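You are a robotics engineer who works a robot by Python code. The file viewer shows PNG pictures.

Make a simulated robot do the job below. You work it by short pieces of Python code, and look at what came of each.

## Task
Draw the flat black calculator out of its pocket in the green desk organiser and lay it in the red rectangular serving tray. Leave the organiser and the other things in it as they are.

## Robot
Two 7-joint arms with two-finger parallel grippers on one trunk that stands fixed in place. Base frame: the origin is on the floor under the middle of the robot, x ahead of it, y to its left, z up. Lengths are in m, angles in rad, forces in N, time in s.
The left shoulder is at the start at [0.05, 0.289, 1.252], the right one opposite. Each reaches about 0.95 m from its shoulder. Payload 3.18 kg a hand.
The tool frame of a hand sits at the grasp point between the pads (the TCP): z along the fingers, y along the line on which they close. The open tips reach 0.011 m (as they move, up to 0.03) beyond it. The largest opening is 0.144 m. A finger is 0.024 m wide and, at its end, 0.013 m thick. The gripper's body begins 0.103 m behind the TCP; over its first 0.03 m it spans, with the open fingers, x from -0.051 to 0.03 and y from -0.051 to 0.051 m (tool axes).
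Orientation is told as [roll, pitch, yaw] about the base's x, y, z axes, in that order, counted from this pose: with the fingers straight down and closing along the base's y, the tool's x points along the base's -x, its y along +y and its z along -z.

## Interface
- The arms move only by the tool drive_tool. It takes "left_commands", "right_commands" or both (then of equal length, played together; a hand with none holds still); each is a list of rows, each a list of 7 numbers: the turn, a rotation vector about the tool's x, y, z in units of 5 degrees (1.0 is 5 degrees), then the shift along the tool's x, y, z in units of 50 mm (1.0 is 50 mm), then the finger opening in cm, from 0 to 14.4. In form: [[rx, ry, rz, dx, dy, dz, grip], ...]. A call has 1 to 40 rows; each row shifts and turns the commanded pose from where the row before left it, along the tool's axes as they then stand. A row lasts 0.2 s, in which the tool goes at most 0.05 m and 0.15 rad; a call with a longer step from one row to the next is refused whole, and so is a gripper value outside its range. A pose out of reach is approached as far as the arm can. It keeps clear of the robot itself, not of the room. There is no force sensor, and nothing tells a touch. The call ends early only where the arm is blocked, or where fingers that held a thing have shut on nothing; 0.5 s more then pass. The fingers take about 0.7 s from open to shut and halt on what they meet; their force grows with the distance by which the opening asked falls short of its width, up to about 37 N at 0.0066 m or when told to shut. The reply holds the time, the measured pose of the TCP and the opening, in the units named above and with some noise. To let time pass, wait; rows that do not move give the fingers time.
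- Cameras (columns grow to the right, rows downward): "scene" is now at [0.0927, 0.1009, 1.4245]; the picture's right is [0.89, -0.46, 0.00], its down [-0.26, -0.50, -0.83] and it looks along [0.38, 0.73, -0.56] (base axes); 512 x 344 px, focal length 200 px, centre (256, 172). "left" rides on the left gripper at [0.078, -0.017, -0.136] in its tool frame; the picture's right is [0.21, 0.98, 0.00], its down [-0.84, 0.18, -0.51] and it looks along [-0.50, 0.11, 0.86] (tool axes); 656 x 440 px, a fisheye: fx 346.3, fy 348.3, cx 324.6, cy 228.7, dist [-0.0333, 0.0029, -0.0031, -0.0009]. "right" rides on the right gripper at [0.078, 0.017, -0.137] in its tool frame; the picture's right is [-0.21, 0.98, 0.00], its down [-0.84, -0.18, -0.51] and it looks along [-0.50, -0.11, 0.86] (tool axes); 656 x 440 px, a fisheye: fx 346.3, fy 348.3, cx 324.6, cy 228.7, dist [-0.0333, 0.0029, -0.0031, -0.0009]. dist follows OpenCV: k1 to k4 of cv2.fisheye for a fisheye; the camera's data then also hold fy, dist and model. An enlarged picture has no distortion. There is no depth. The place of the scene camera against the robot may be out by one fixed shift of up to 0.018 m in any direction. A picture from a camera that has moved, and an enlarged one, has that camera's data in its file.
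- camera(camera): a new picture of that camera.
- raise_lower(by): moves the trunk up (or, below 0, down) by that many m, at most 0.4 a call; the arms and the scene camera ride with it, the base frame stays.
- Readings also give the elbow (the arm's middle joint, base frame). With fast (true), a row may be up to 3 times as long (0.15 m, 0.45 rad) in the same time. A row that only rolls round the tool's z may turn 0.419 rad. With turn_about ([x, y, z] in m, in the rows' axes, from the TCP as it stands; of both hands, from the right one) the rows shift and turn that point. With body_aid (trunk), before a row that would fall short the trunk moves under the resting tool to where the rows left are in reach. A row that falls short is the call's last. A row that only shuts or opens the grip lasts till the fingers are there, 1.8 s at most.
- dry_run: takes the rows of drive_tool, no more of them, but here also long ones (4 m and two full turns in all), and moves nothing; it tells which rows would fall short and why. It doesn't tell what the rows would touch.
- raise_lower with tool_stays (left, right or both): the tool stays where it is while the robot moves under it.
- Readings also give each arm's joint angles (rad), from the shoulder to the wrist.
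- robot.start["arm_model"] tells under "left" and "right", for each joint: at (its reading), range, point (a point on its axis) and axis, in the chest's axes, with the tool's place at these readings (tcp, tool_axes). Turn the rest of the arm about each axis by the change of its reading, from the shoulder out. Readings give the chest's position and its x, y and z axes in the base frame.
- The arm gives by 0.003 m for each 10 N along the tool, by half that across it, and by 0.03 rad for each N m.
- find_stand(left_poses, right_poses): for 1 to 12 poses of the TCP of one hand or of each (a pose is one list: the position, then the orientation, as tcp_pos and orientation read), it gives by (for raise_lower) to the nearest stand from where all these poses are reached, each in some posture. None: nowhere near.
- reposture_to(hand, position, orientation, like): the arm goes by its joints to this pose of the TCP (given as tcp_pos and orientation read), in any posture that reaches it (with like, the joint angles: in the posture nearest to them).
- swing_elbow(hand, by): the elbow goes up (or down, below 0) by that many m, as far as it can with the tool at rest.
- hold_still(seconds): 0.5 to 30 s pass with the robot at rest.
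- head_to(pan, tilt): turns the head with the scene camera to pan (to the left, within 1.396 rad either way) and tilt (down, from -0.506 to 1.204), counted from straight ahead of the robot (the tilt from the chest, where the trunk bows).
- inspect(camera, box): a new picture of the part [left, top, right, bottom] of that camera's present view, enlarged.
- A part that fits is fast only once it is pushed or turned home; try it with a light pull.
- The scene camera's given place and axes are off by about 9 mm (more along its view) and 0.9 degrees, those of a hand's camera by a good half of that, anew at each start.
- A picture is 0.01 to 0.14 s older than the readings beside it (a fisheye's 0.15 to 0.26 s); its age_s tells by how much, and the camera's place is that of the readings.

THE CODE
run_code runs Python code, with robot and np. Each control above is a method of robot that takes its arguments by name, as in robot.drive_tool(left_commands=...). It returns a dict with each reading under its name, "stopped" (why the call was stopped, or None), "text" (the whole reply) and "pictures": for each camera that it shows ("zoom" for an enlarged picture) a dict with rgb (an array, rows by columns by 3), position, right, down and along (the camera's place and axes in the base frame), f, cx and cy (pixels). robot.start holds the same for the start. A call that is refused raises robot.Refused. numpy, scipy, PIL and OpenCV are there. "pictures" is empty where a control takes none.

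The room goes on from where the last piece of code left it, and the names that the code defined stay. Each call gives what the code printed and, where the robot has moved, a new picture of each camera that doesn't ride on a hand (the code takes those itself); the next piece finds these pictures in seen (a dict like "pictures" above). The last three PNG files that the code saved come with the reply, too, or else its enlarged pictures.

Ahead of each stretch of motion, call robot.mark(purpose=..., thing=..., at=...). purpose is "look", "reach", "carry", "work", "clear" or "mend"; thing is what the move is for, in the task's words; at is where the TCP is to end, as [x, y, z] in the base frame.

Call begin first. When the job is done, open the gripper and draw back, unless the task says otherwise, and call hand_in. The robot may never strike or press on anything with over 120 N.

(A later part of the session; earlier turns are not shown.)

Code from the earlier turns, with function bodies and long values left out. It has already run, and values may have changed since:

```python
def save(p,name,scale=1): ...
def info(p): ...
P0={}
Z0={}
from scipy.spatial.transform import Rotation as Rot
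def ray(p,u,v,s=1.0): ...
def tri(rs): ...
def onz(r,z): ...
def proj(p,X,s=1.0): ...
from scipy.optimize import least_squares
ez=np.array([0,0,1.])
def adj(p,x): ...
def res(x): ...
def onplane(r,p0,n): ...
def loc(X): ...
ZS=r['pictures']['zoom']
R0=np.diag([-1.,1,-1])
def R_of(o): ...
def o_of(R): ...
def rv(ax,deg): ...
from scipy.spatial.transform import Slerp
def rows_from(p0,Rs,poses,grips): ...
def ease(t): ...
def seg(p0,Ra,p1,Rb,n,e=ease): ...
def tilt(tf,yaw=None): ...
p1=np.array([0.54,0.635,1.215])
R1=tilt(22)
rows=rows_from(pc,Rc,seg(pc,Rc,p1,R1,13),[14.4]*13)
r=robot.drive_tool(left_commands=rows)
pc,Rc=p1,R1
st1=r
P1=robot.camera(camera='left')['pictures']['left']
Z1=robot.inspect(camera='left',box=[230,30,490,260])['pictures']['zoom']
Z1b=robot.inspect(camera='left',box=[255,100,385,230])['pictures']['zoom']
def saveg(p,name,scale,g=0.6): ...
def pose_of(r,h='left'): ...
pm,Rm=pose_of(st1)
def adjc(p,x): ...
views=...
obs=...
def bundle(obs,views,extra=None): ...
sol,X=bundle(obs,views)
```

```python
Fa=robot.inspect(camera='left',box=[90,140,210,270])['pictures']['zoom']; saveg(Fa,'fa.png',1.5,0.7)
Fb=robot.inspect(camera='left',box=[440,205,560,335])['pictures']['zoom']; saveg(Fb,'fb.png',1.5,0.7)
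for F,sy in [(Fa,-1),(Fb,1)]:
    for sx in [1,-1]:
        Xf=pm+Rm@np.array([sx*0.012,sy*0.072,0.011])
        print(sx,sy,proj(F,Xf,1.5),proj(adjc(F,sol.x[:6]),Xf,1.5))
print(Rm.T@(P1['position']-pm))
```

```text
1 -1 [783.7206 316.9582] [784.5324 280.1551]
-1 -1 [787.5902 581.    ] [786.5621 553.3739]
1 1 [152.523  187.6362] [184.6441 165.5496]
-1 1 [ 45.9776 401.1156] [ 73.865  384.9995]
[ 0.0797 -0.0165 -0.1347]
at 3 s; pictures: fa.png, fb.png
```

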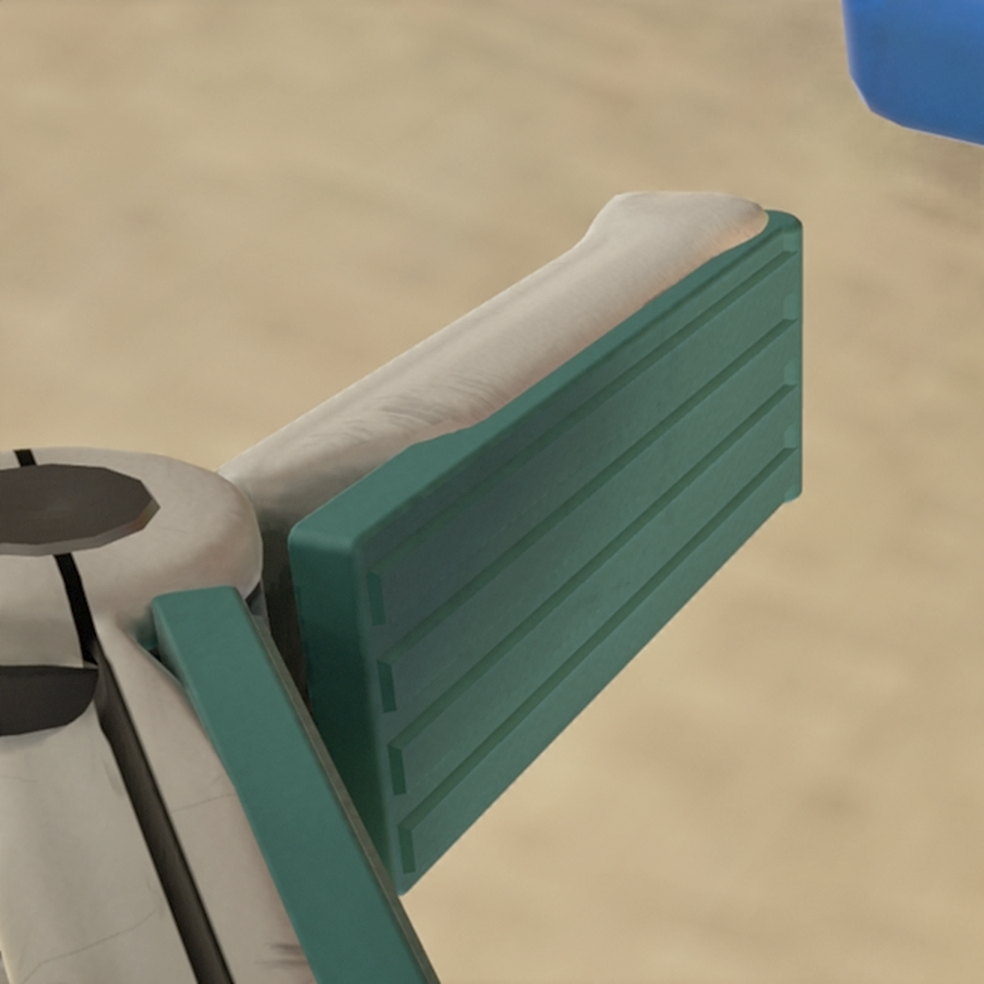

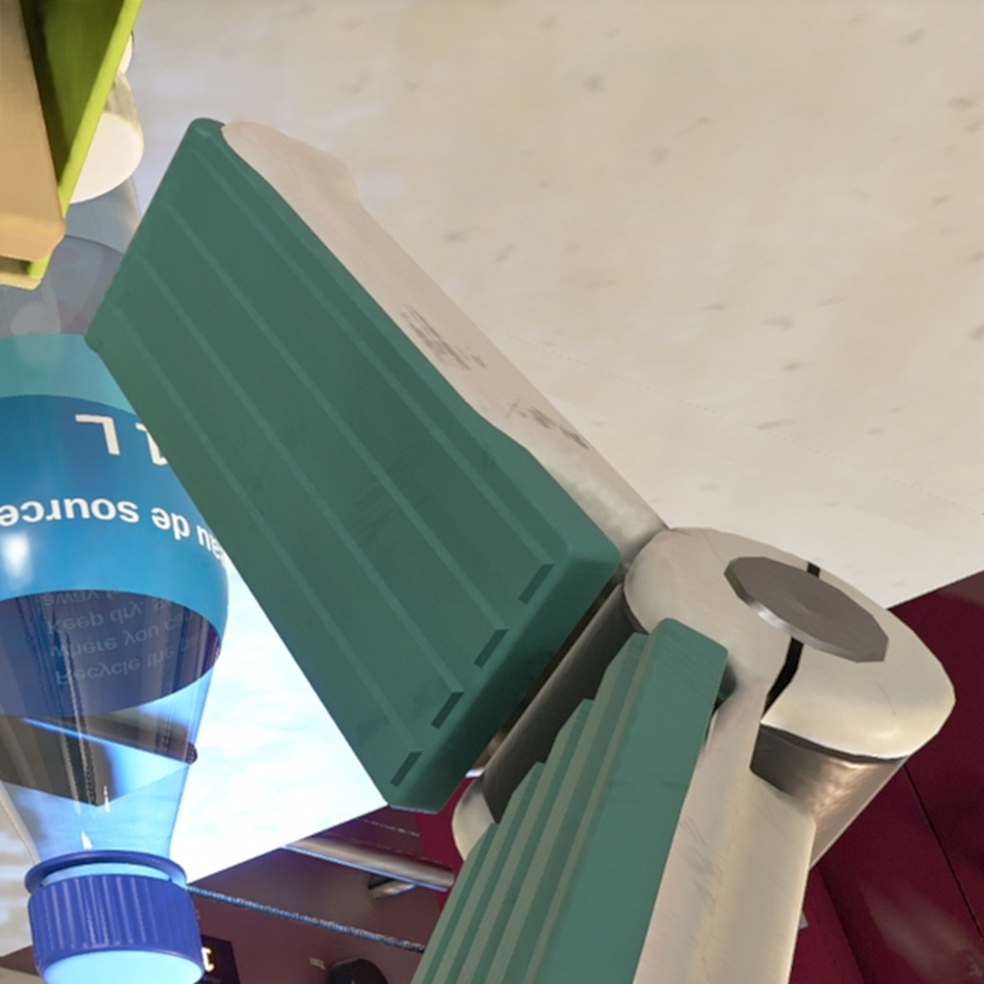

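```python
mount=np.array([0.078,-0.017,-0.136])
Mc=R0.T@np.array([P0['left']['right'],P0['left']['down'],P0['left']['along']]).T
Mc1=R1.T@np.array([P1['right'],P1['down'],P1['along']]).T
print(Mc,Mc1)
Mc=Rot.from_matrix([Mc,Rm.T@np.array([P1['right'],P1['down'],P1['along']]).T]).mean().as_matrix()
def tool_of(p):
    R=np.array([p['right'],p['down'],p['along']]).T@Mc.T
    return p['position']-R@mount,R
print(tool_of(P1)[0],tool_of(P0['left'])[0])
tp,tR=tool_of(P1)
fobs=[(Fa,1,-1,(803,218)),(Fa,-1,-1,(802,497)),(Fb,1,1,(194,117)),(Fb,-1,1,(82,339))]
def extra(x,X):
    return [(proj(adjc(F,x[:6]),tp+tR@np.array([sx*0.012,sy*0.072,0.011]),1.5)-uv)/(F['f']*1.5)/0.007 for F,sx,sy,uv in fobs]
sol,X=bundle(obs,views,extra); print(sol.x[:18].reshape(3,6),sol.cost,sol.fun[-8:])
A=X['A'].copy(); ey=X['B2']-X['B']+X['A2']-X['A']; ey[2]=0; ey/=np.linalg.norm(ey); ex=np.array([ey[1],-ey[0],0]); yaw0=np.arctan2(ex[1],ex[0]); print(np.degrees(yaw0))
for n in X: print(n,X[n],loc(X[n]))
xl=sol.x[:6]; Zb=adjc(Z1b,xl); Za=adjc(Z1,xl)
face=X['k1']+0.0015*ex
for n,uv in [('kL',(367,688)),('kM',(619,741)),('kR',(868,793)),('kR2',(875,681)),('edgeL',(250,470)),('edgeL2',(180,770)),('edgeR',(1022,635)),('edgeR2',(1014,930)),('topfront',(600,858))]:
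    print(n,loc(onplane(ray(Zb,*uv,2),face,ex)))
for z in [1.04,1.045]:
  for n,uv in [('topback',(580,960)),('tbL',(178,880)),('tbR',(985,1035))]:
    print(n,loc(onz(ray(Zb,*uv,2),z)))
for z in [1.05,1.06,1.07,1.08]: print('notebook',loc(onz(ray(Za,680,1085,2),z)),loc(onz(ray(Za,988,1140,2),z)))
print('redpen',loc(onz(ray(Za,536,748,2),1.045)))
print('back2',loc(onz(ray(Za,975,1163,2),X['back'][2])))
```

```text
[[ 0.2098 -0.8423 -0.4966]
 [ 0.9778  0.1806  0.1067]
 [-0.0003 -0.508   0.8614]] [[ 0.2062 -0.8436 -0.4959]
 [ 0.9785  0.1774  0.105 ]
 [-0.0006 -0.5069  0.862 ]]
[0.5396 0.6363 1.2122] [0.1859 0.6959 1.2635]
[[-0.0025  0.0055  0.0033  0.006   0.0047 -0.0022]
 [-0.0005 -0.0016 -0.0016  0.0026 -0.0006 -0.0013]
 [-0.0041 -0.0025  0.0091  0.0088 -0.0135 -0.0141]] 15.679539366792019 [-0.1295  0.345  -0.0176  0.1681  0.057  -0.0498  0.0975 -0.0364]
11.882458919024405
A [0.6185 0.5792 0.899 ] [0.    0.    0.899]
B [0.6191 0.5791 0.992 ] [ 0.0006 -0.0002  0.992 ]
A2 [0.5677 0.8218 0.8988] [0.0002 0.2479 0.8988]
B2 [0.5678 0.8219 0.992 ] [0.0004 0.2479 0.992 ]
d1 [0.606  0.6341 0.9328] [-0.0009  0.0563  0.9328]
d2 [0.6138 0.5975 0.9689] [-0.0008  0.0189  0.9689]
d3 [0.582  0.751  0.9237] [-0.0003  0.1756  0.9237]
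d4 [0.5845 0.736  0.9786] [-0.0009  0.1605  0.9786]
d5 [0.5703 0.8072 0.937 ] [-0.0002  0.2331  0.937 ]
tc [0.7953 0.5069 0.8999] [ 0.1581 -0.1071  0.8999]
back [0.7316 0.603  1.0632] [0.1156 0.     1.0632]
div [0.6695 0.596  1.018 ] [0.0534 0.0059 1.018 ]
k1 [0.6844 0.6384 1.0267] [0.0767 0.0444 1.0267]
k2 [0.6845 0.6385 1.0069] [0.0768 0.0445 1.0069]
wpen [0.6339 0.6326 1.0375] [0.0261 0.0491 1.0375]
rpen2 [0.619  0.7119 1.0098] [0.0279 0.1298 1.0098]
rclip [0.6058 0.6727 1.0361] [0.0068 0.0941 1.0361]
kL [0.0782 0.0443 1.0252]
kM [0.0782 0.0741 1.0256]
kR [0.0782 0.104  1.0259]
kR2 [0.0782 0.1039 1.0061]
edgeL [0.0782 0.0251 0.9911]
edgeL2 [0.0782 0.0259 1.0444]
edgeR [0.0782 0.1222 0.992 ]
edgeR2 [0.0782 0.122  1.0437]
topfront [0.0782 0.0737 1.0452]
topback [0.1005 0.0746 1.04  ]
tbL [0.1001 0.0264 1.04  ]
tbR [0.0999 0.1244 1.04  ]
topback [0.0953 0.0743 1.045 ]
tbL [0.0949 0.0269 1.045 ]
tbR [0.0947 0.1231 1.045 ]
notebook [0.1218 0.1619 1.05  ] [0.1206 0.2567 1.05  ]
notebook [0.1102 0.1578 1.06  ] [0.109 0.249 1.06 ]
notebook [0.0986 0.1537 1.07  ] [0.0975 0.2413 1.07  ]
notebook [0.087  0.1496 1.08  ] [0.0859 0.2336 1.08  ]
redpen [0.0196 0.0934 1.045 ]
back2 [0.1164 0.2483 1.0632]
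at 3 s; pictures: none, as the robot has not moved
```

```python
def tl(F,uv,s,x=0.012,tpR=None):
    a,b=tpR or tool_of(F)
    return b.T@(onplane(ray(adjc(F,xl),*uv,s),a+b@[x,0,0],b[:,0])-a)
for n,uv in [('tip',(803,218)),('tipb',(700,192)),('bump',(615,195)),('neck',(580,240)),('root',(218,470)),('padend',(358,540)),('padend2',(290,530)),('knuckle',(50,508))]:
    print(n,tl(Fa,uv,1.5),tl(Fa,uv,1.5,0.010))
for n,uv in [('kn',(180,410)),('knout',(138,420)),('base',(308,705)),('kn2',(1092,580)),('base2',(1058,780))]: print(n,tl(P1,uv,2))
# tray rim height from the end edge in two views
La=adjc(Z0['left'],xl)
for z in [0.92,0.93,0.94]:
    a=onz(ray(La,560,294,1.5),z); b=onz(ray(La,980,311,1.5),z); c=onz(ray(Za,800,309,2),z); d=onz(ray(Za,1300,460,2),z)
    n=np.cross(b-a,ez); n/=np.linalg.norm(n); print(z,(c-a)@n,(d-a)@n,n)
Pa=adjc(P0['left'],xl)
for n,uv in [('f1',(578,122)),('f2',(880,142)),('f3',(808,572)),('f4',(572,560))]: print(n,onz(ray(Pa,*uv,2),0.904))
def W(x,y,z): 
    q=A+x*ex+y*ey; q[2]=z; return q
Rg=tilt(45); tip=W(0.086,0.0755,1.020); pg=tip-Rg[:,2]*0.022; ppre=pg-Rg[:,2]*0.07
print(pg,ppre)
for hd,pp in [(190,[0.30,0.75,0.93]),(170,[0.33,0.74,0.93]),(145,[0.35,0.72,0.93]),(100,[0.32,0.70,0.93])]:
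    Rp=tilt(-45,hd-180)
    poses=[(ppre,Rg),(pg,Rg),(pg+[0,0,0.17],Rg),(pg+[0,0,0.18]-0.12*ex,Rg),(np.array(pp)+[0,0,0.08],Rp),(np.array(pp),Rp)]
    print(hd,robot.dry_run(left_commands=rows_from(pc,Rc,poses,[11]*6))['text'])
```

```text
tip [ 0.012  -0.0722  0.012 ] [ 0.01   -0.0741  0.017 ]
tipb [ 0.012  -0.0804  0.013 ] [ 0.01   -0.0825  0.0181]
bump [ 0.012  -0.0849  0.009 ] [ 0.01   -0.0872  0.0139]
neck [ 0.012  -0.0831 -0.0005] [ 0.01   -0.0853  0.0041]
root [ 0.012  -0.0838 -0.04  ] [ 0.01   -0.0861 -0.0367]
padend [ 0.012  -0.0743 -0.0443] [ 0.01   -0.0762 -0.0412]
padend2 [ 0.012  -0.0776 -0.0445] [ 0.01   -0.0796 -0.0414]
knuckle [ 0.012  -0.088  -0.0465] [ 0.01   -0.0903 -0.0434]
kn [ 0.012  -0.0886 -0.0457]
knout [ 0.012  -0.0946 -0.0516]
base [ 0.012  -0.0411 -0.0954]
kn2 [ 0.012   0.0873 -0.0474]
base2 [ 0.012   0.0501 -0.0957]
0.92 -0.006640047684841971 -0.007553946274592662 [ 0.9874  0.1581 -0.    ]
0.93 -0.0009606682441914135 -0.001851240279987579 [ 0.9874  0.1581 -0.    ]
0.94 0.004718711196459125 0.003851465714617518 [ 0.9874  0.1581 -0.    ]
f1 [0.144  0.6349 0.904 ]
f2 [0.1036 0.8478 0.904 ]
f3 [0.4855 0.914  0.904 ]
f4 [0.5163 0.6945 0.904 ]
[0.6719 0.6676 1.0356] [0.6234 0.6574 1.0851]
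190 every row is in reach
170 every row is in reach
145 every row is in reach
100 left hand would fall short: row 5, 6 (row 5: the arm would meet the robot's body; short by 0.068 m and 0.454 rad; another posture of the arm reaches the last pose; with body_aid the robot looks for a place from which the rows are in reach)
at 3 s; pictures: scene
```

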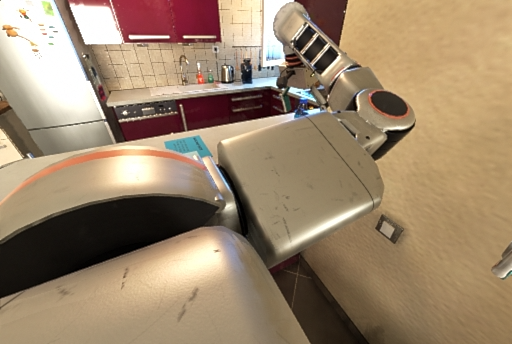

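```python
from math import comb
def bez(P,t):
    n=len(P)-1; return sum(comb(n,i)*t**i*(1-t)**(n-i)*np.array(P[i],float) for i in range(n+1))
def bseg(P,Ra,Rb,n,e=ease,er=None):
    sl=Slerp([0,1],Rot.from_matrix([Ra,Rb])); er=er or e
    return [(bez(P,e(t)),sl(np.clip(er(t),0,1)).as_matrix()) for t in np.arange(1,n+1)/n]
ppre=pg-Rg[:,2]*0.055
n=9
poses=bseg([pc,ppre-Rg[:,2]*0.06,ppre],Rc,Rg,n)
grips=[14.4+(11.0-14.4)*min(1,(i+1)/6) for i in range(n)]
rows=rows_from(pc,Rc,poses,grips); print(np.array(rows))
d=robot.dry_run(left_commands=rows)['text']; print(d)
assert d.startswith('every row')
robot.mark(purpose='reach',thing='flat black calculator',at=[float(x) for x in ppre])
r=robot.drive_tool(left_commands=rows); print(r['text']); pc,Rc=ppre,Rg; print(pc,o_of(Rc)); st2=r
P2=robot.camera(camera='left')['pictures']['left']; save(P2,'l2.png',2); print(tool_of(P2)[0])
Z2=robot.inspect(camera='left',box=[180,90,480,310])['pictures']['zoom']; saveg(Z2,'z2.png',2,0.7)
```

```text
[[-0.0005 -0.1578 -0.0007 -0.019   0.0065  0.1514 13.8333]
 [-0.0013 -0.4228 -0.0019 -0.0478  0.0164  0.3935 13.2667]
 [-0.0018 -0.6121 -0.0028 -0.0557  0.0208  0.5387 12.7   ]
 [-0.0022 -0.7257 -0.0033 -0.0461  0.0202  0.5909 12.1333]
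 [-0.0023 -0.7635 -0.0034 -0.0294  0.016   0.5659 11.5667]
 [-0.0022 -0.7257 -0.0033 -0.0151  0.0103  0.485  11.    ]
 [-0.0018 -0.6121 -0.0028 -0.0067  0.005   0.3697 11.    ]
 [-0.0013 -0.4228 -0.0019 -0.0028  0.0014  0.2349 11.    ]
 [-0.0005 -0.1578 -0.0007 -0.0004  0.0001  0.0834 11.    ]]
every row is in reach
time_s: 5.5
left_tcp_pos: [0.6338, 0.6601, 1.0749]
left_orientation: [0.002, -0.79, 0.204]
left_grip_width: 0.1104
left_joint angles: [1.213, -0.012, 1.175, 1.618, 2.019, 1.997, 1.396]
left_elbow: [0.3956, 0.3132, 1.1348]
right_tcp_pos: [0.418, 0.0207, 1.2007]
right_orientation: [0.0, -0.001, 0.0]
right_grip_width: 0.1436
right_joint angles: [2.239, 0.133, -1.763, 1.649, -1.452, 1.751, -2.271]
right_elbow: [0.3423, -0.3071, 1.4733]
left joints allow a turn about the tool's z of: [5.236, -1.745]
trunk travel left (down, up): [-0.331, 0.038]
chest position: [0.0298, 0.0005, 1.2528]
chest axes: [[1.0, 0.0, -0.0003], [0.0, 1.0, 0.0], [0.0003, 0.0, 1.0]]
head pan, tilt: [1.091, 0.599]
[0.6338 0.6596 1.0744] [-0.     -0.7854  0.2074]
[0.6339 0.661  1.0723]
at 6 s; pictures: scene, l2.png, z2.png
```

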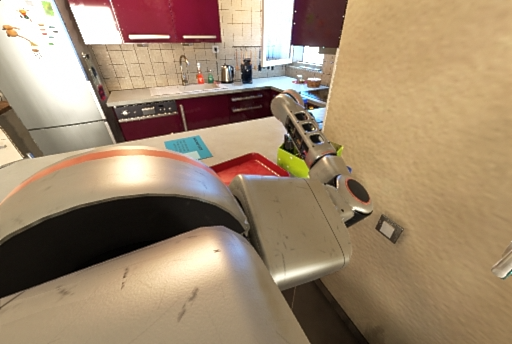

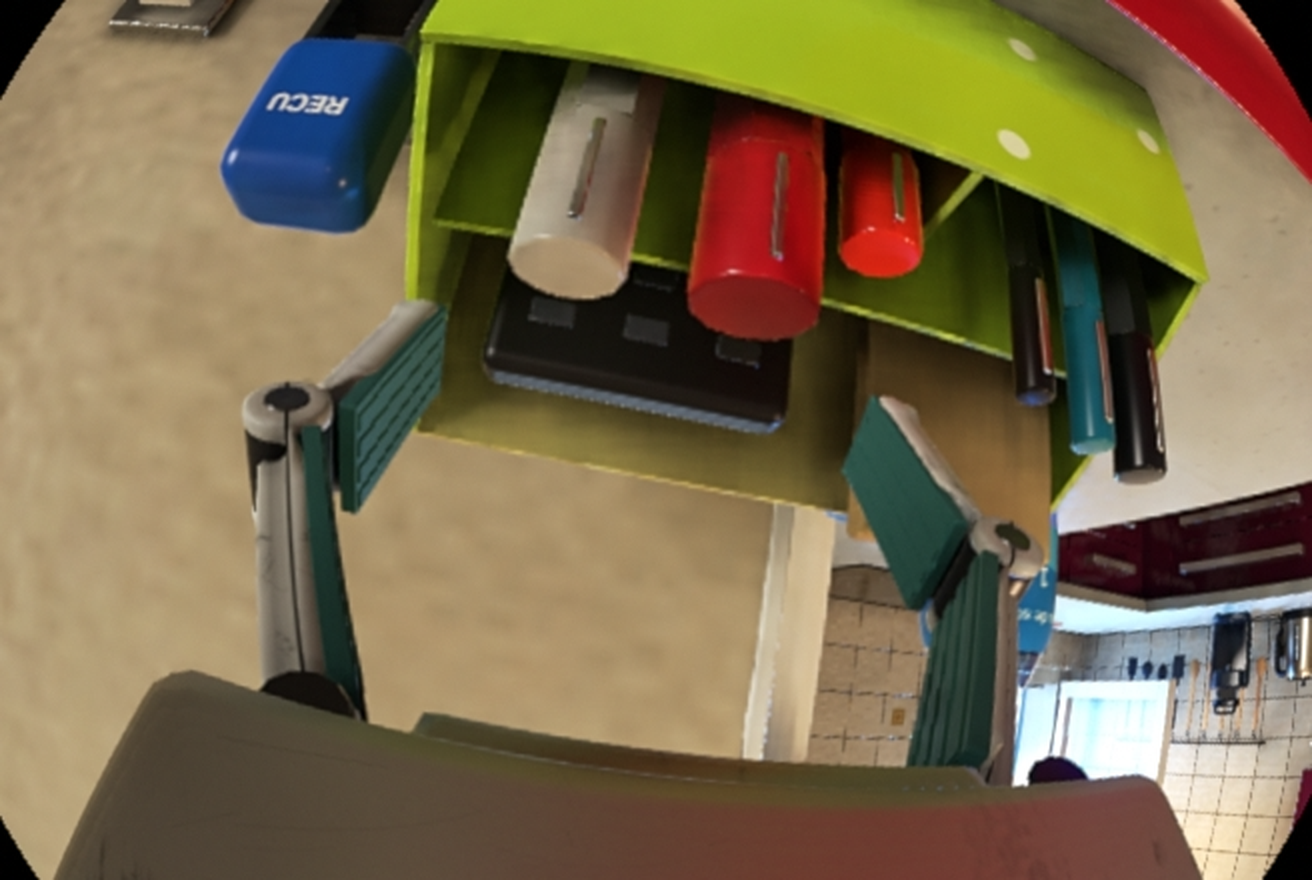

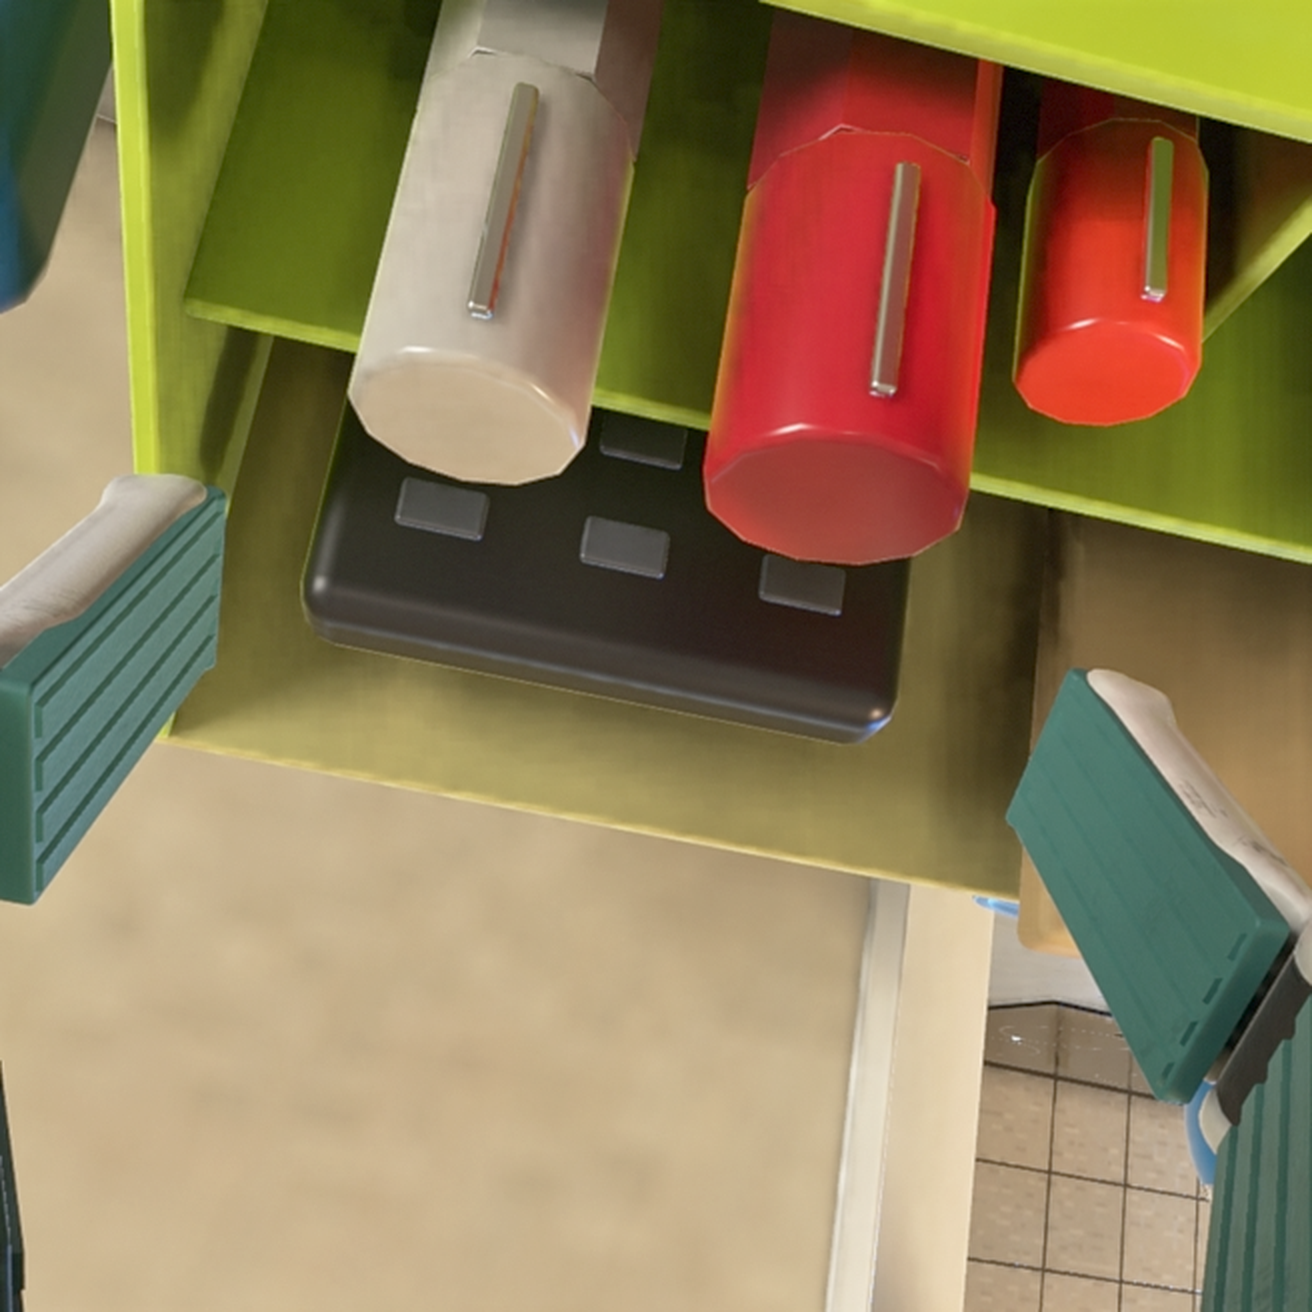

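```python
views['L2']=(Z2,'l',2); views['L2f']=(P2,'l',2)
obs['k1']['L2']=(441,508)
obs['kM']=dict(L1b=(619,741),L2=(624,546)); obs['kR']=dict(L1b=(868,793),L2=(802,584))
obs['div']=dict(L1b=(52,412),L2=(186,306))
obs['wpen']['L2']=(468,415); obs['rpen2']['L2']=(1106,372); obs['rclip']['L2']=(883,389)
obs['rpen']=dict(L1b=(893,486),L2=(836,495))
obs['d3']['L2f']=(1021,49); obs['d4']['L2f']=(1014,144); obs['d5']['L2f']=(1148,141); obs['B2']['L2f']=(1209,279); obs['B']['L2f']=(421,35)
obs['nb']=dict(L1b=(1228,1272),L2=(1019,946))
sol,X=bundle(obs,views,extra); print(sol.x[:18].reshape(3,6),sol.cost)
A=X['A'].copy(); ey=X['B2']-X['B']+X['A2']-X['A']; ey[2]=0; ey/=np.linalg.norm(ey); ex=np.array([ey[1],-ey[0],0]); print(np.degrees(np.arctan2(ex[1],ex[0])))
xl=sol.x[:6]; tp2,tR2=tool_of(Z2)
for n in X: print(n,X[n],loc(X[n]),'tool',tR2.T@(X[n]-tp2))
Zc=adjc(Z2,xl); Zb=adjc(Z1b,xl)
face=(X['k1']+X['kM']+X['kR'])/3+0.001*ex
for n,uv in [('eL',(345,405)),('eL2',(304,575)),('eR',(910,565)),('eR2',(898,695)),('topfront',(600,650))]:
    q=onplane(ray(Zc,*uv,2),face+0.003*ex,ex); print(n,loc(q),tR2.T@(q-tp2))
# top back edge from the two views
for z in [1.042,1.044,1.046,1.048]: print(z,loc(onz(ray(Zc,585,693,2),z)),loc(onz(ray(Zb,580,960,2),z)))
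for n,uv in [('tipL',(225,490)),('tipL2',(215,665)),('tipR',(1072,669)),('tipR2',(1005,820)),('bumpL',(113,480)),('bumpR',(1168,696))]:
    t=tl(Z2,uv,2,x=-0.012 if n.endswith('2') else 0.012); print(n,t,loc(tp2+tR2@t))
print('axes',tR2.T@ex,tR2.T@ey)
```

```text
[[-0.0028  0.0062  0.0026  0.0053  0.0053 -0.0019]
 [-0.0003 -0.0014 -0.0015  0.0025  0.0001 -0.0007]
 [-0.0048 -0.0029  0.0109  0.0092 -0.0121 -0.0141]] 23.51526722800102
11.889369243756866
A [0.6189 0.5795 0.8998] [0.     0.     0.8998] tool [ 0.1441 -0.0772  0.0994]
B [0.6197 0.5798 0.9923] [0.0009 0.0002 0.9923] tool [ 0.0779 -0.0768  0.0349]
A2 [0.5681 0.8221 0.8997] [0.0003 0.2479 0.8997] tool [0.1453 0.1707 0.0993]
B2 [0.5684 0.8222 0.9922] [0.0006 0.2479 0.9922] tool [0.0795 0.1709 0.0342]
d1 [0.6062 0.6342 0.9337] [-0.0011  0.0562  0.9337] tool [ 0.1211 -0.021   0.0747]
d2 [0.6141 0.5975 0.9698] [-0.001   0.0187  0.9698] tool [ 0.0953 -0.0584  0.0494]
d3 [0.5833 0.7512 0.9243] [0.0006 0.1754 0.9243] tool [0.1272 0.0982 0.0823]
d4 [0.5856 0.7361 0.979 ] [-0.0002  0.1602  0.979 ] tool [0.089  0.0831 0.0431]
d5 [0.5712 0.8075 0.938 ] [0.0004 0.2329 0.938 ] tool [0.118  0.1558 0.0723]
tc [0.7955 0.5073 0.9006] [ 0.1579 -0.107   0.9006] tool [ 0.0316 -0.1835  0.2111]
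back [0.7318 0.6031 1.0641] [ 0.1154 -0.0001  1.0641] tool [-0.0537 -0.0764  0.0654]
div [0.6767 0.5958 1.0114] [0.0599 0.0041 1.0114] tool [ 0.0227 -0.0725  0.0632]
k1 [0.6855 0.6388 1.0264] [0.0774 0.0443 1.0264] tool [ 0.     -0.0323  0.065 ]
k2 [0.6849 0.6386 1.0076] [0.0768 0.0443 1.0076] tool [ 0.0138 -0.0323  0.0778]
wpen [0.6341 0.6328 1.0385] [0.0259 0.0491 1.0385] tool [ 0.0278 -0.0277  0.0199]
rpen2 [0.6191 0.7114 1.0121] [0.0274 0.129  1.0121] tool [0.0459 0.0522 0.0395]
rclip [0.6072 0.6729 1.0352] [0.0079 0.0938 1.0352] tool [0.0431 0.0169 0.0094]
kM [0.6804 0.668  1.026 ] [0.0785 0.0739 1.026 ] tool [-0.0003 -0.0026  0.066 ]
kR [0.6744 0.6972 1.0262] [0.0786 0.1038 1.0262] tool [-0.0004  0.0273  0.0658]
rpen [0.6235 0.6767 1.0395] [0.0246 0.0942 1.0395] tool [0.0282 0.0174 0.0182]
nb [0.6791 0.7472 1.0763] [0.0935 0.1518 1.0763] tool [-0.0462  0.0754  0.0409]
eL [0.0822 0.0255 1.0095] [ 0.0085 -0.0511  0.0803]
eL2 [0.0822 0.0252 1.04  ] [-0.0131 -0.0513  0.0588]
eR [0.0822 0.1227 1.0171] [0.0036 0.0462 0.0747]
eR2 [0.0822 0.1229 1.0407] [-0.013   0.0464  0.0581]
topfront [0.0822 0.0731 1.0429] [-0.0149 -0.0034  0.0567]
1.042 [0.1069 0.0734 1.042 ] [0.0992 0.0744 1.042 ]
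1.044 [0.1011 0.0731 1.044 ] [0.0971 0.0742 1.044 ]
1.046 [0.0953 0.0727 1.046 ] [0.0951 0.0741 1.046 ]
1.048 [0.0894 0.0723 1.048 ] [0.093  0.0739 1.048 ]
tipL [ 0.012  -0.0555  0.0214] [0.0379 0.0213 1.0486]
tipL2 [-0.012  -0.0552  0.0212] [0.0548 0.0214 1.0657]
tipR [0.012  0.0547 0.0196] [0.0372 0.1314 1.0501]
tipR2 [-0.012   0.0545  0.0199] [0.0544 0.131  1.0669]
bumpL [ 0.012  -0.0675  0.0171] [0.0348 0.0092 1.0516]
bumpR [0.012  0.0671 0.017 ] [0.0354 0.1438 1.052 ]
axes [-0.7052  0.0051  0.709 ] [ 0.0052  0.9999 -0.002 ]
at 6 s; pictures: none, as the robot has not moved
```

```python
tipT=W(0.0865,0.0758,1.0145)
dlt=tipT-(tp2+tR2[:,2]*0.023); print(dlt,tR2.T@dlt)
pg=pc+dlt
poses=bseg([pc,pc+Rg[:,2]*0.03,pg],Rc,Rg,7)
pg2=pg-0.0015*ey
poses+=[(pg,Rg),(pg2,Rg),(pg2,Rg),(pg2,Rg)]
grips=[11.0]*8+[10.3,8.6,8.6]
rows=rows_from(pc,Rc,poses,grips)
d=robot.dry_run(left_commands=rows)['text']; print(d)
assert d.startswith('every row')
robot.mark(purpose='reach',thing='flat black calculator',at=[float(x) for x in pg2])
r=robot.drive_tool(left_commands=rows); print(r['text'],r['stopped']); pc,Rc=pg2,Rg; print(pc,o_of(Rc)); st3=r
P3=robot.camera(camera='left')['pictures']['left']; save(P3,'l3.png',2); print(tool_of(P3)[0])
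Z3=robot.inspect(camera='left',box=[180,90,480,310])['pictures']['zoom']; saveg(Z3,'z3.png',2,0.7)
```

```text
[ 0.038   0.0072 -0.0416] [ 0.0022 -0.0007  0.0568]
every row is in reach
time_s: 8.1
left_tcp_pos: [0.6721, 0.6655, 1.0328]
left_orientation: [0.0, -0.787, 0.205]
left_grip_width: 0.0998
left_joint angles: [1.201, 0.003, 1.223, 1.454, 2.145, 1.773, 1.529]
left_elbow: [0.395, 0.3212, 1.1288]
right_tcp_pos: [0.4179, 0.0208, 1.2007]
right_orientation: [0.0, -0.001, 0.0]
right_grip_width: 0.1436
right_joint angles: [2.239, 0.133, -1.763, 1.649, -1.452, 1.751, -2.271]
right_elbow: [0.3423, -0.3071, 1.4733]
left joints allow a turn about the tool's z of: [5.236, -1.745]
trunk travel left (down, up): [-0.331, 0.038]
chest position: [0.0297, 0.0005, 1.2528]
chest axes: [[1.0, 0.0, -0.0002], [0.0, 1.0, 0.0], [0.0002, 0.0, 1.0]]
head pan, tilt: [1.091, 0.599] None
[0.6721 0.6652 1.0328] [-0.     -0.7854  0.2074]
[0.6714 0.6661 1.032 ]
at 8 s; pictures: scene, l3.png, z3.png
```

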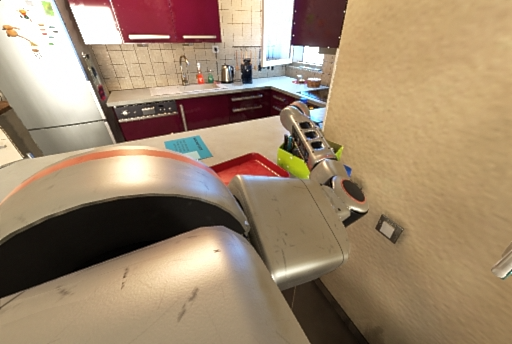

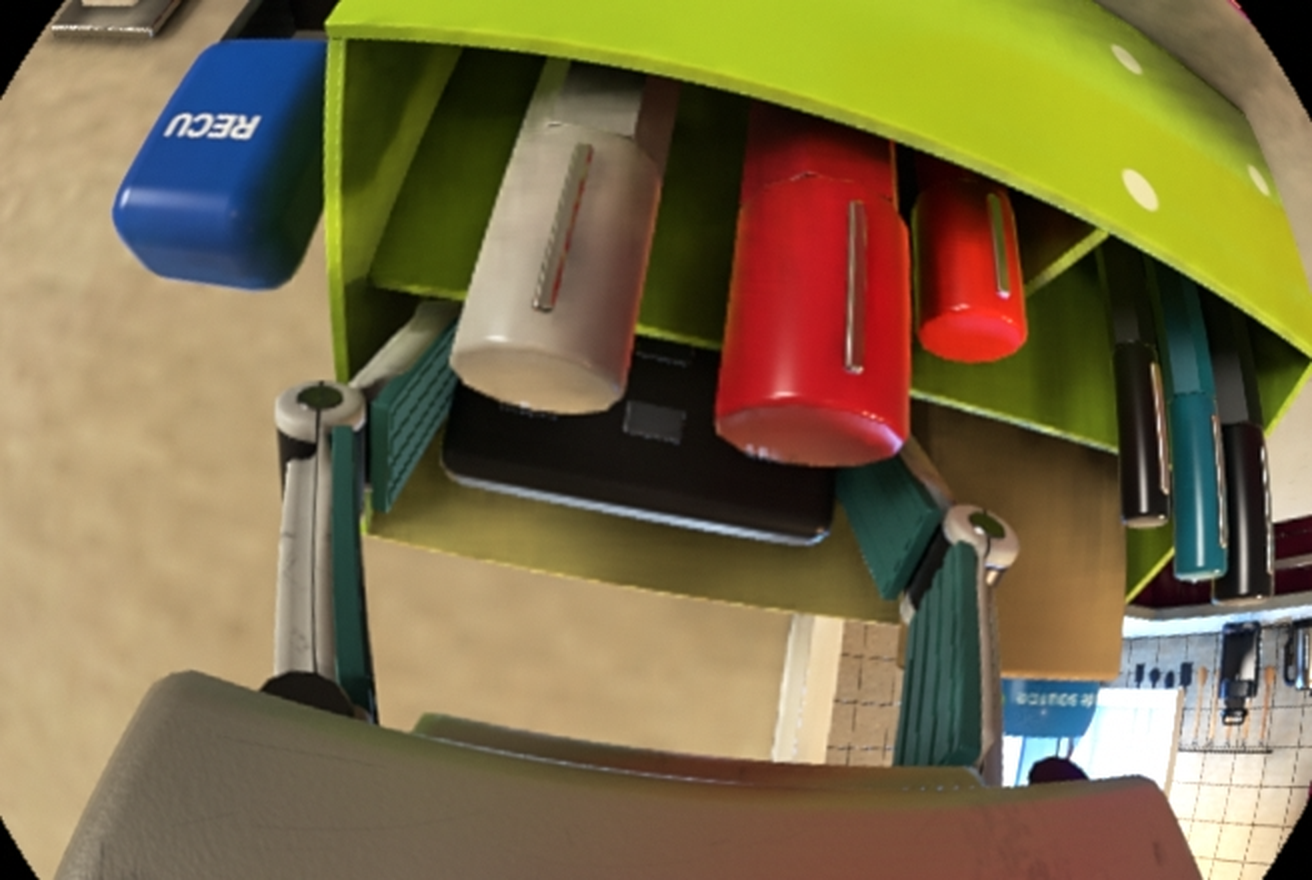

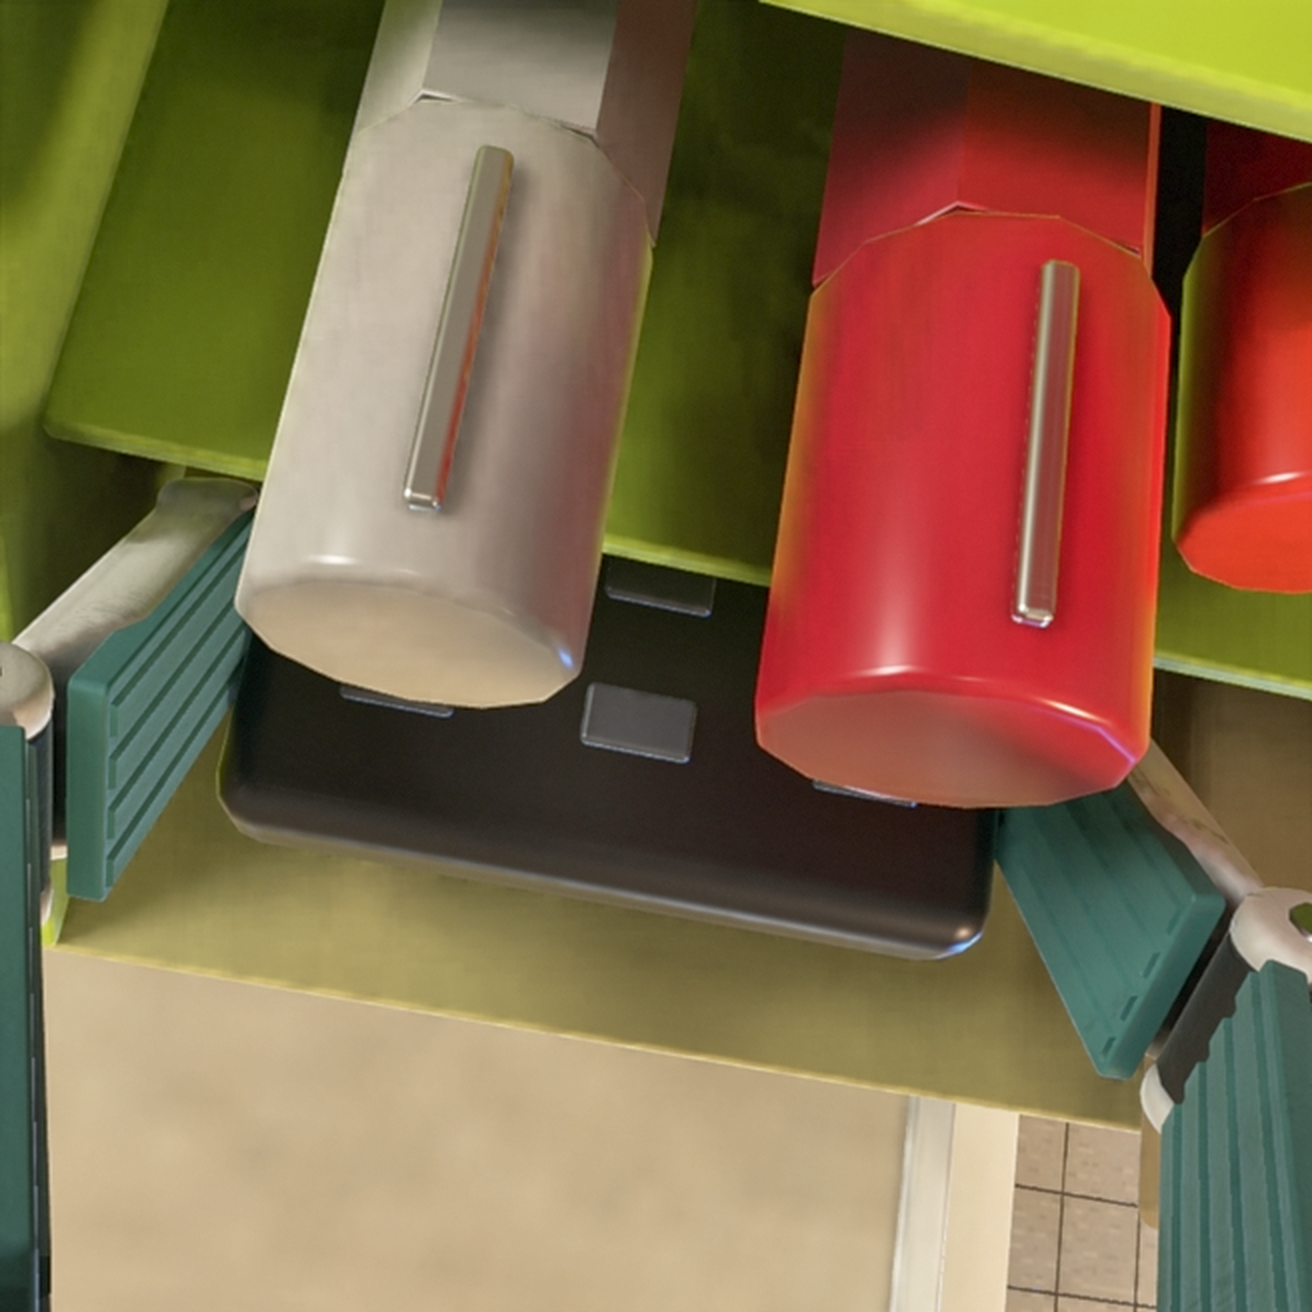

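```python
rr=robot.inspect(camera='left',box=[180,90,480,310]); print(rr['text']); Z3b=rr['pictures']['zoom']; saveg(Z3b,'z3b.png',2,0.55)
tp3,tR3=tool_of(Z3b); Zd=adjc(Z3b,xl)
for n in ['kM','div','back','rclip','wpen']: print(n,proj(Zd,X[n],2))
for n,uv in [('eL',(219,780)),('eR',(991,900))]:
    q=onplane(ray(Zd,*uv,2),face+0.003*ex,ex); print(n,loc(q),tR3.T@(q-tp3))
for n,uv,x in [('padL',(106,683),0.012),('padL2',(104,899),-0.012),('padR',(1200,898),0.012),('padR2',(1095,1075),-0.012)]: print(n,tl(Z3b,uv,2,x))
for n,uv,x in [('padL',(30,683),0.012),('padL2',(36,903),-0.012),('padR',(1268,918),0.012),('padR2',(1155,1097),-0.012)]: print('before',n,tl(Z2,uv,2,x))
```

```text
1.90 times; it has an f, cx and cy of its own
kM [642.035  715.3718]
div [ 65.9893 421.7072]
back [ 40.8309 950.1797]
rclip [1035.5501  603.0343]
wpen [426.9999 614.538 ]
eL [0.0822 0.0246 1.043 ] [-0.0171 -0.0493  0.0017]
eR [0.0822 0.123  1.0405] [-0.0149  0.0491  0.0029]
padL [ 0.012  -0.0521 -0.0318]
padL2 [-0.012  -0.0521 -0.0313]
padR [ 0.012   0.0509 -0.0337]
padR2 [-0.012   0.0505 -0.0327]
before padL [ 0.012  -0.0577 -0.0342]
before padL2 [-0.012  -0.0576 -0.0337]
before padR [ 0.012   0.0573 -0.0351]
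before padR2 [-0.012   0.0565 -0.0346]
at 8 s; pictures: z3b.png
```

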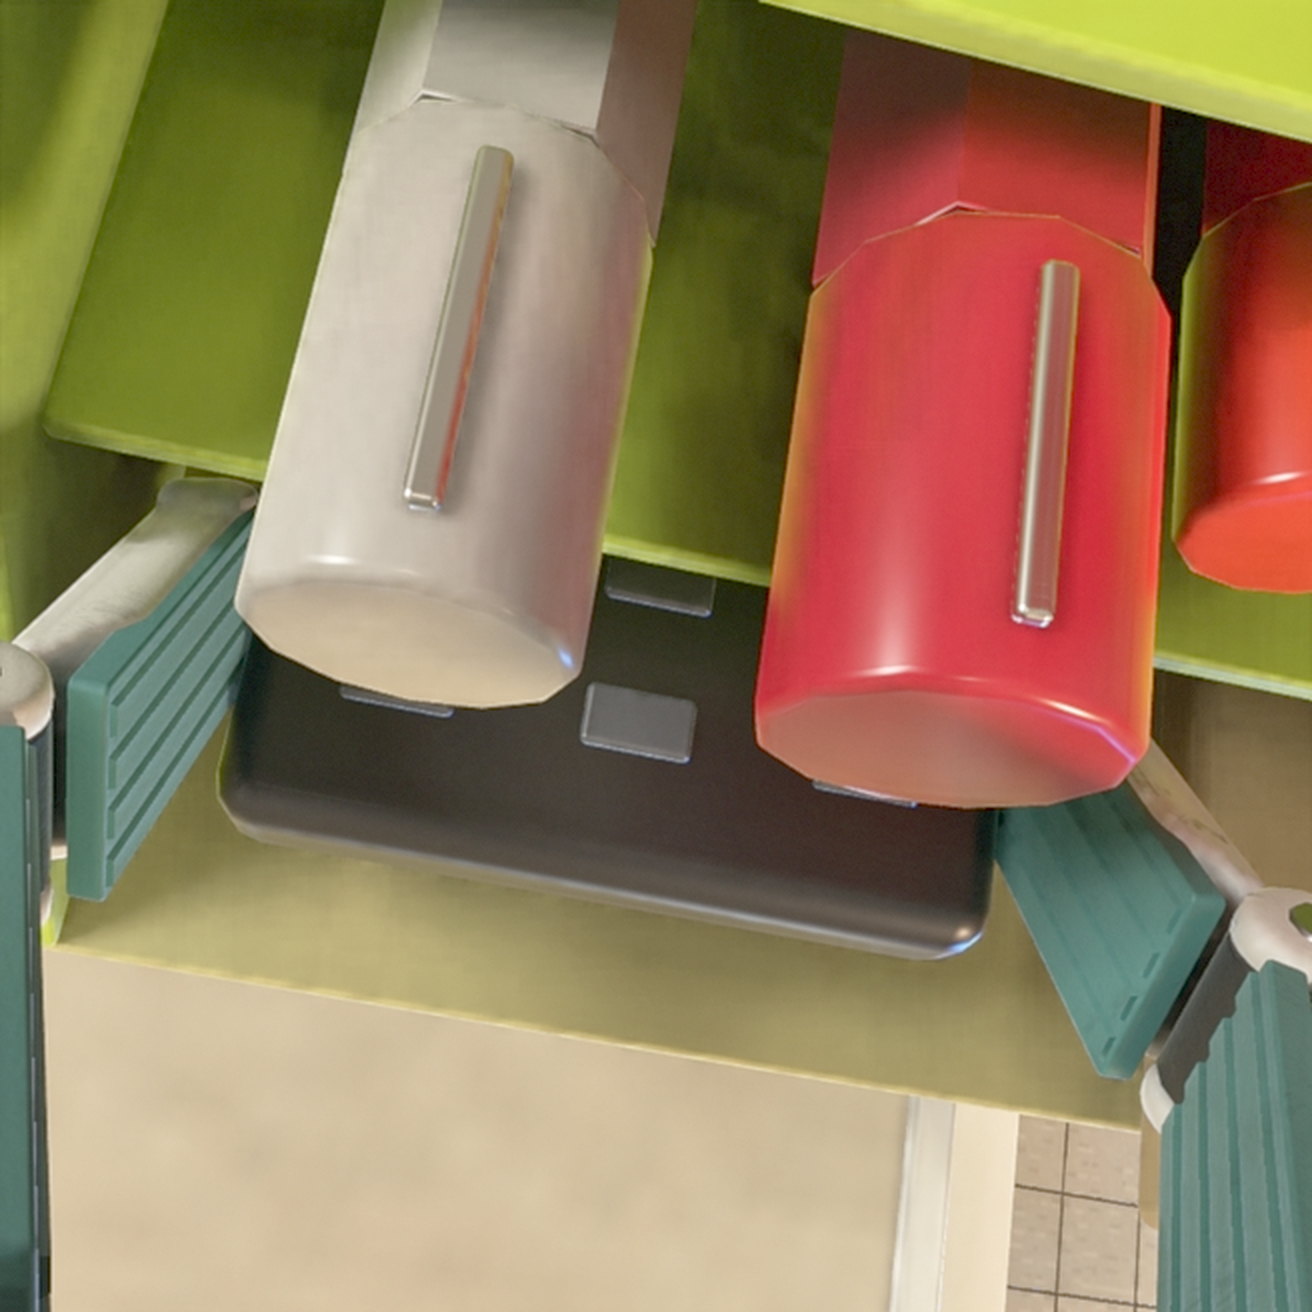

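```python
pl=pc+np.array([0,0,0.17])
poses=seg(pc,Rc,pl,Rc,11)
rows=rows_from(pc,Rc,poses,[8.6]*11)
d=robot.dry_run(left_commands=rows)['text']; print(d)
assert d.startswith('every row')
robot.mark(purpose='work',thing='flat black calculator',at=[float(x) for x in pl])
r=robot.drive_tool(left_commands=rows); print(r['text'],r['stopped']); pc=pl; print(pc,o_of(Rc)); st4=r
P4=robot.camera(camera='left')['pictures']['left']; save(P4,'l4.png',2); print(tool_of(P4)[0])
Z4=robot.inspect(camera='left',box=[190,0,480,290])['pictures']['zoom']; saveg(Z4,'z4.png',2,0.7)
```

```text
every row is in reach
time_s: 10.3
left_tcp_pos: [0.6715, 0.6663, 1.1835]
left_orientation: [0.001, -0.785, 0.204]
left_grip_width: 0.0858
left_joint angles: [1.415, 0.068, 1.054, 1.412, 1.868, 2.035, 1.504]
left_elbow: [0.4091, 0.3398, 1.211]
right_tcp_pos: [0.4178, 0.0208, 1.2006]
right_orientation: [0.0, -0.001, 0.0]
right_grip_width: 0.1436
right_joint angles: [2.239, 0.133, -1.763, 1.649, -1.452, 1.751, -2.271]
right_elbow: [0.3423, -0.3071, 1.4733]
left joints allow a turn about the tool's z of: [5.236, -1.571]
trunk travel left (down, up): [-0.331, 0.038]
chest position: [0.0297, 0.0005, 1.2527]
chest axes: [[1.0, 0.0, -0.0002], [0.0, 1.0, 0.0], [0.0002, 0.0, 1.0]]
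head pan, tilt: [1.091, 0.599]
stopped in row 9 (left hand): the held thing left the tool; the commanded pose is now the measured one stopped in row 9 (left hand): the held thing left the tool; the commanded pose is now the measured one
[0.6721 0.6652 1.2028] [-0.     -0.7854  0.2074]
[0.6719 0.666  1.1823]
at 11 s; pictures: scene, l4.png, z4.png
```

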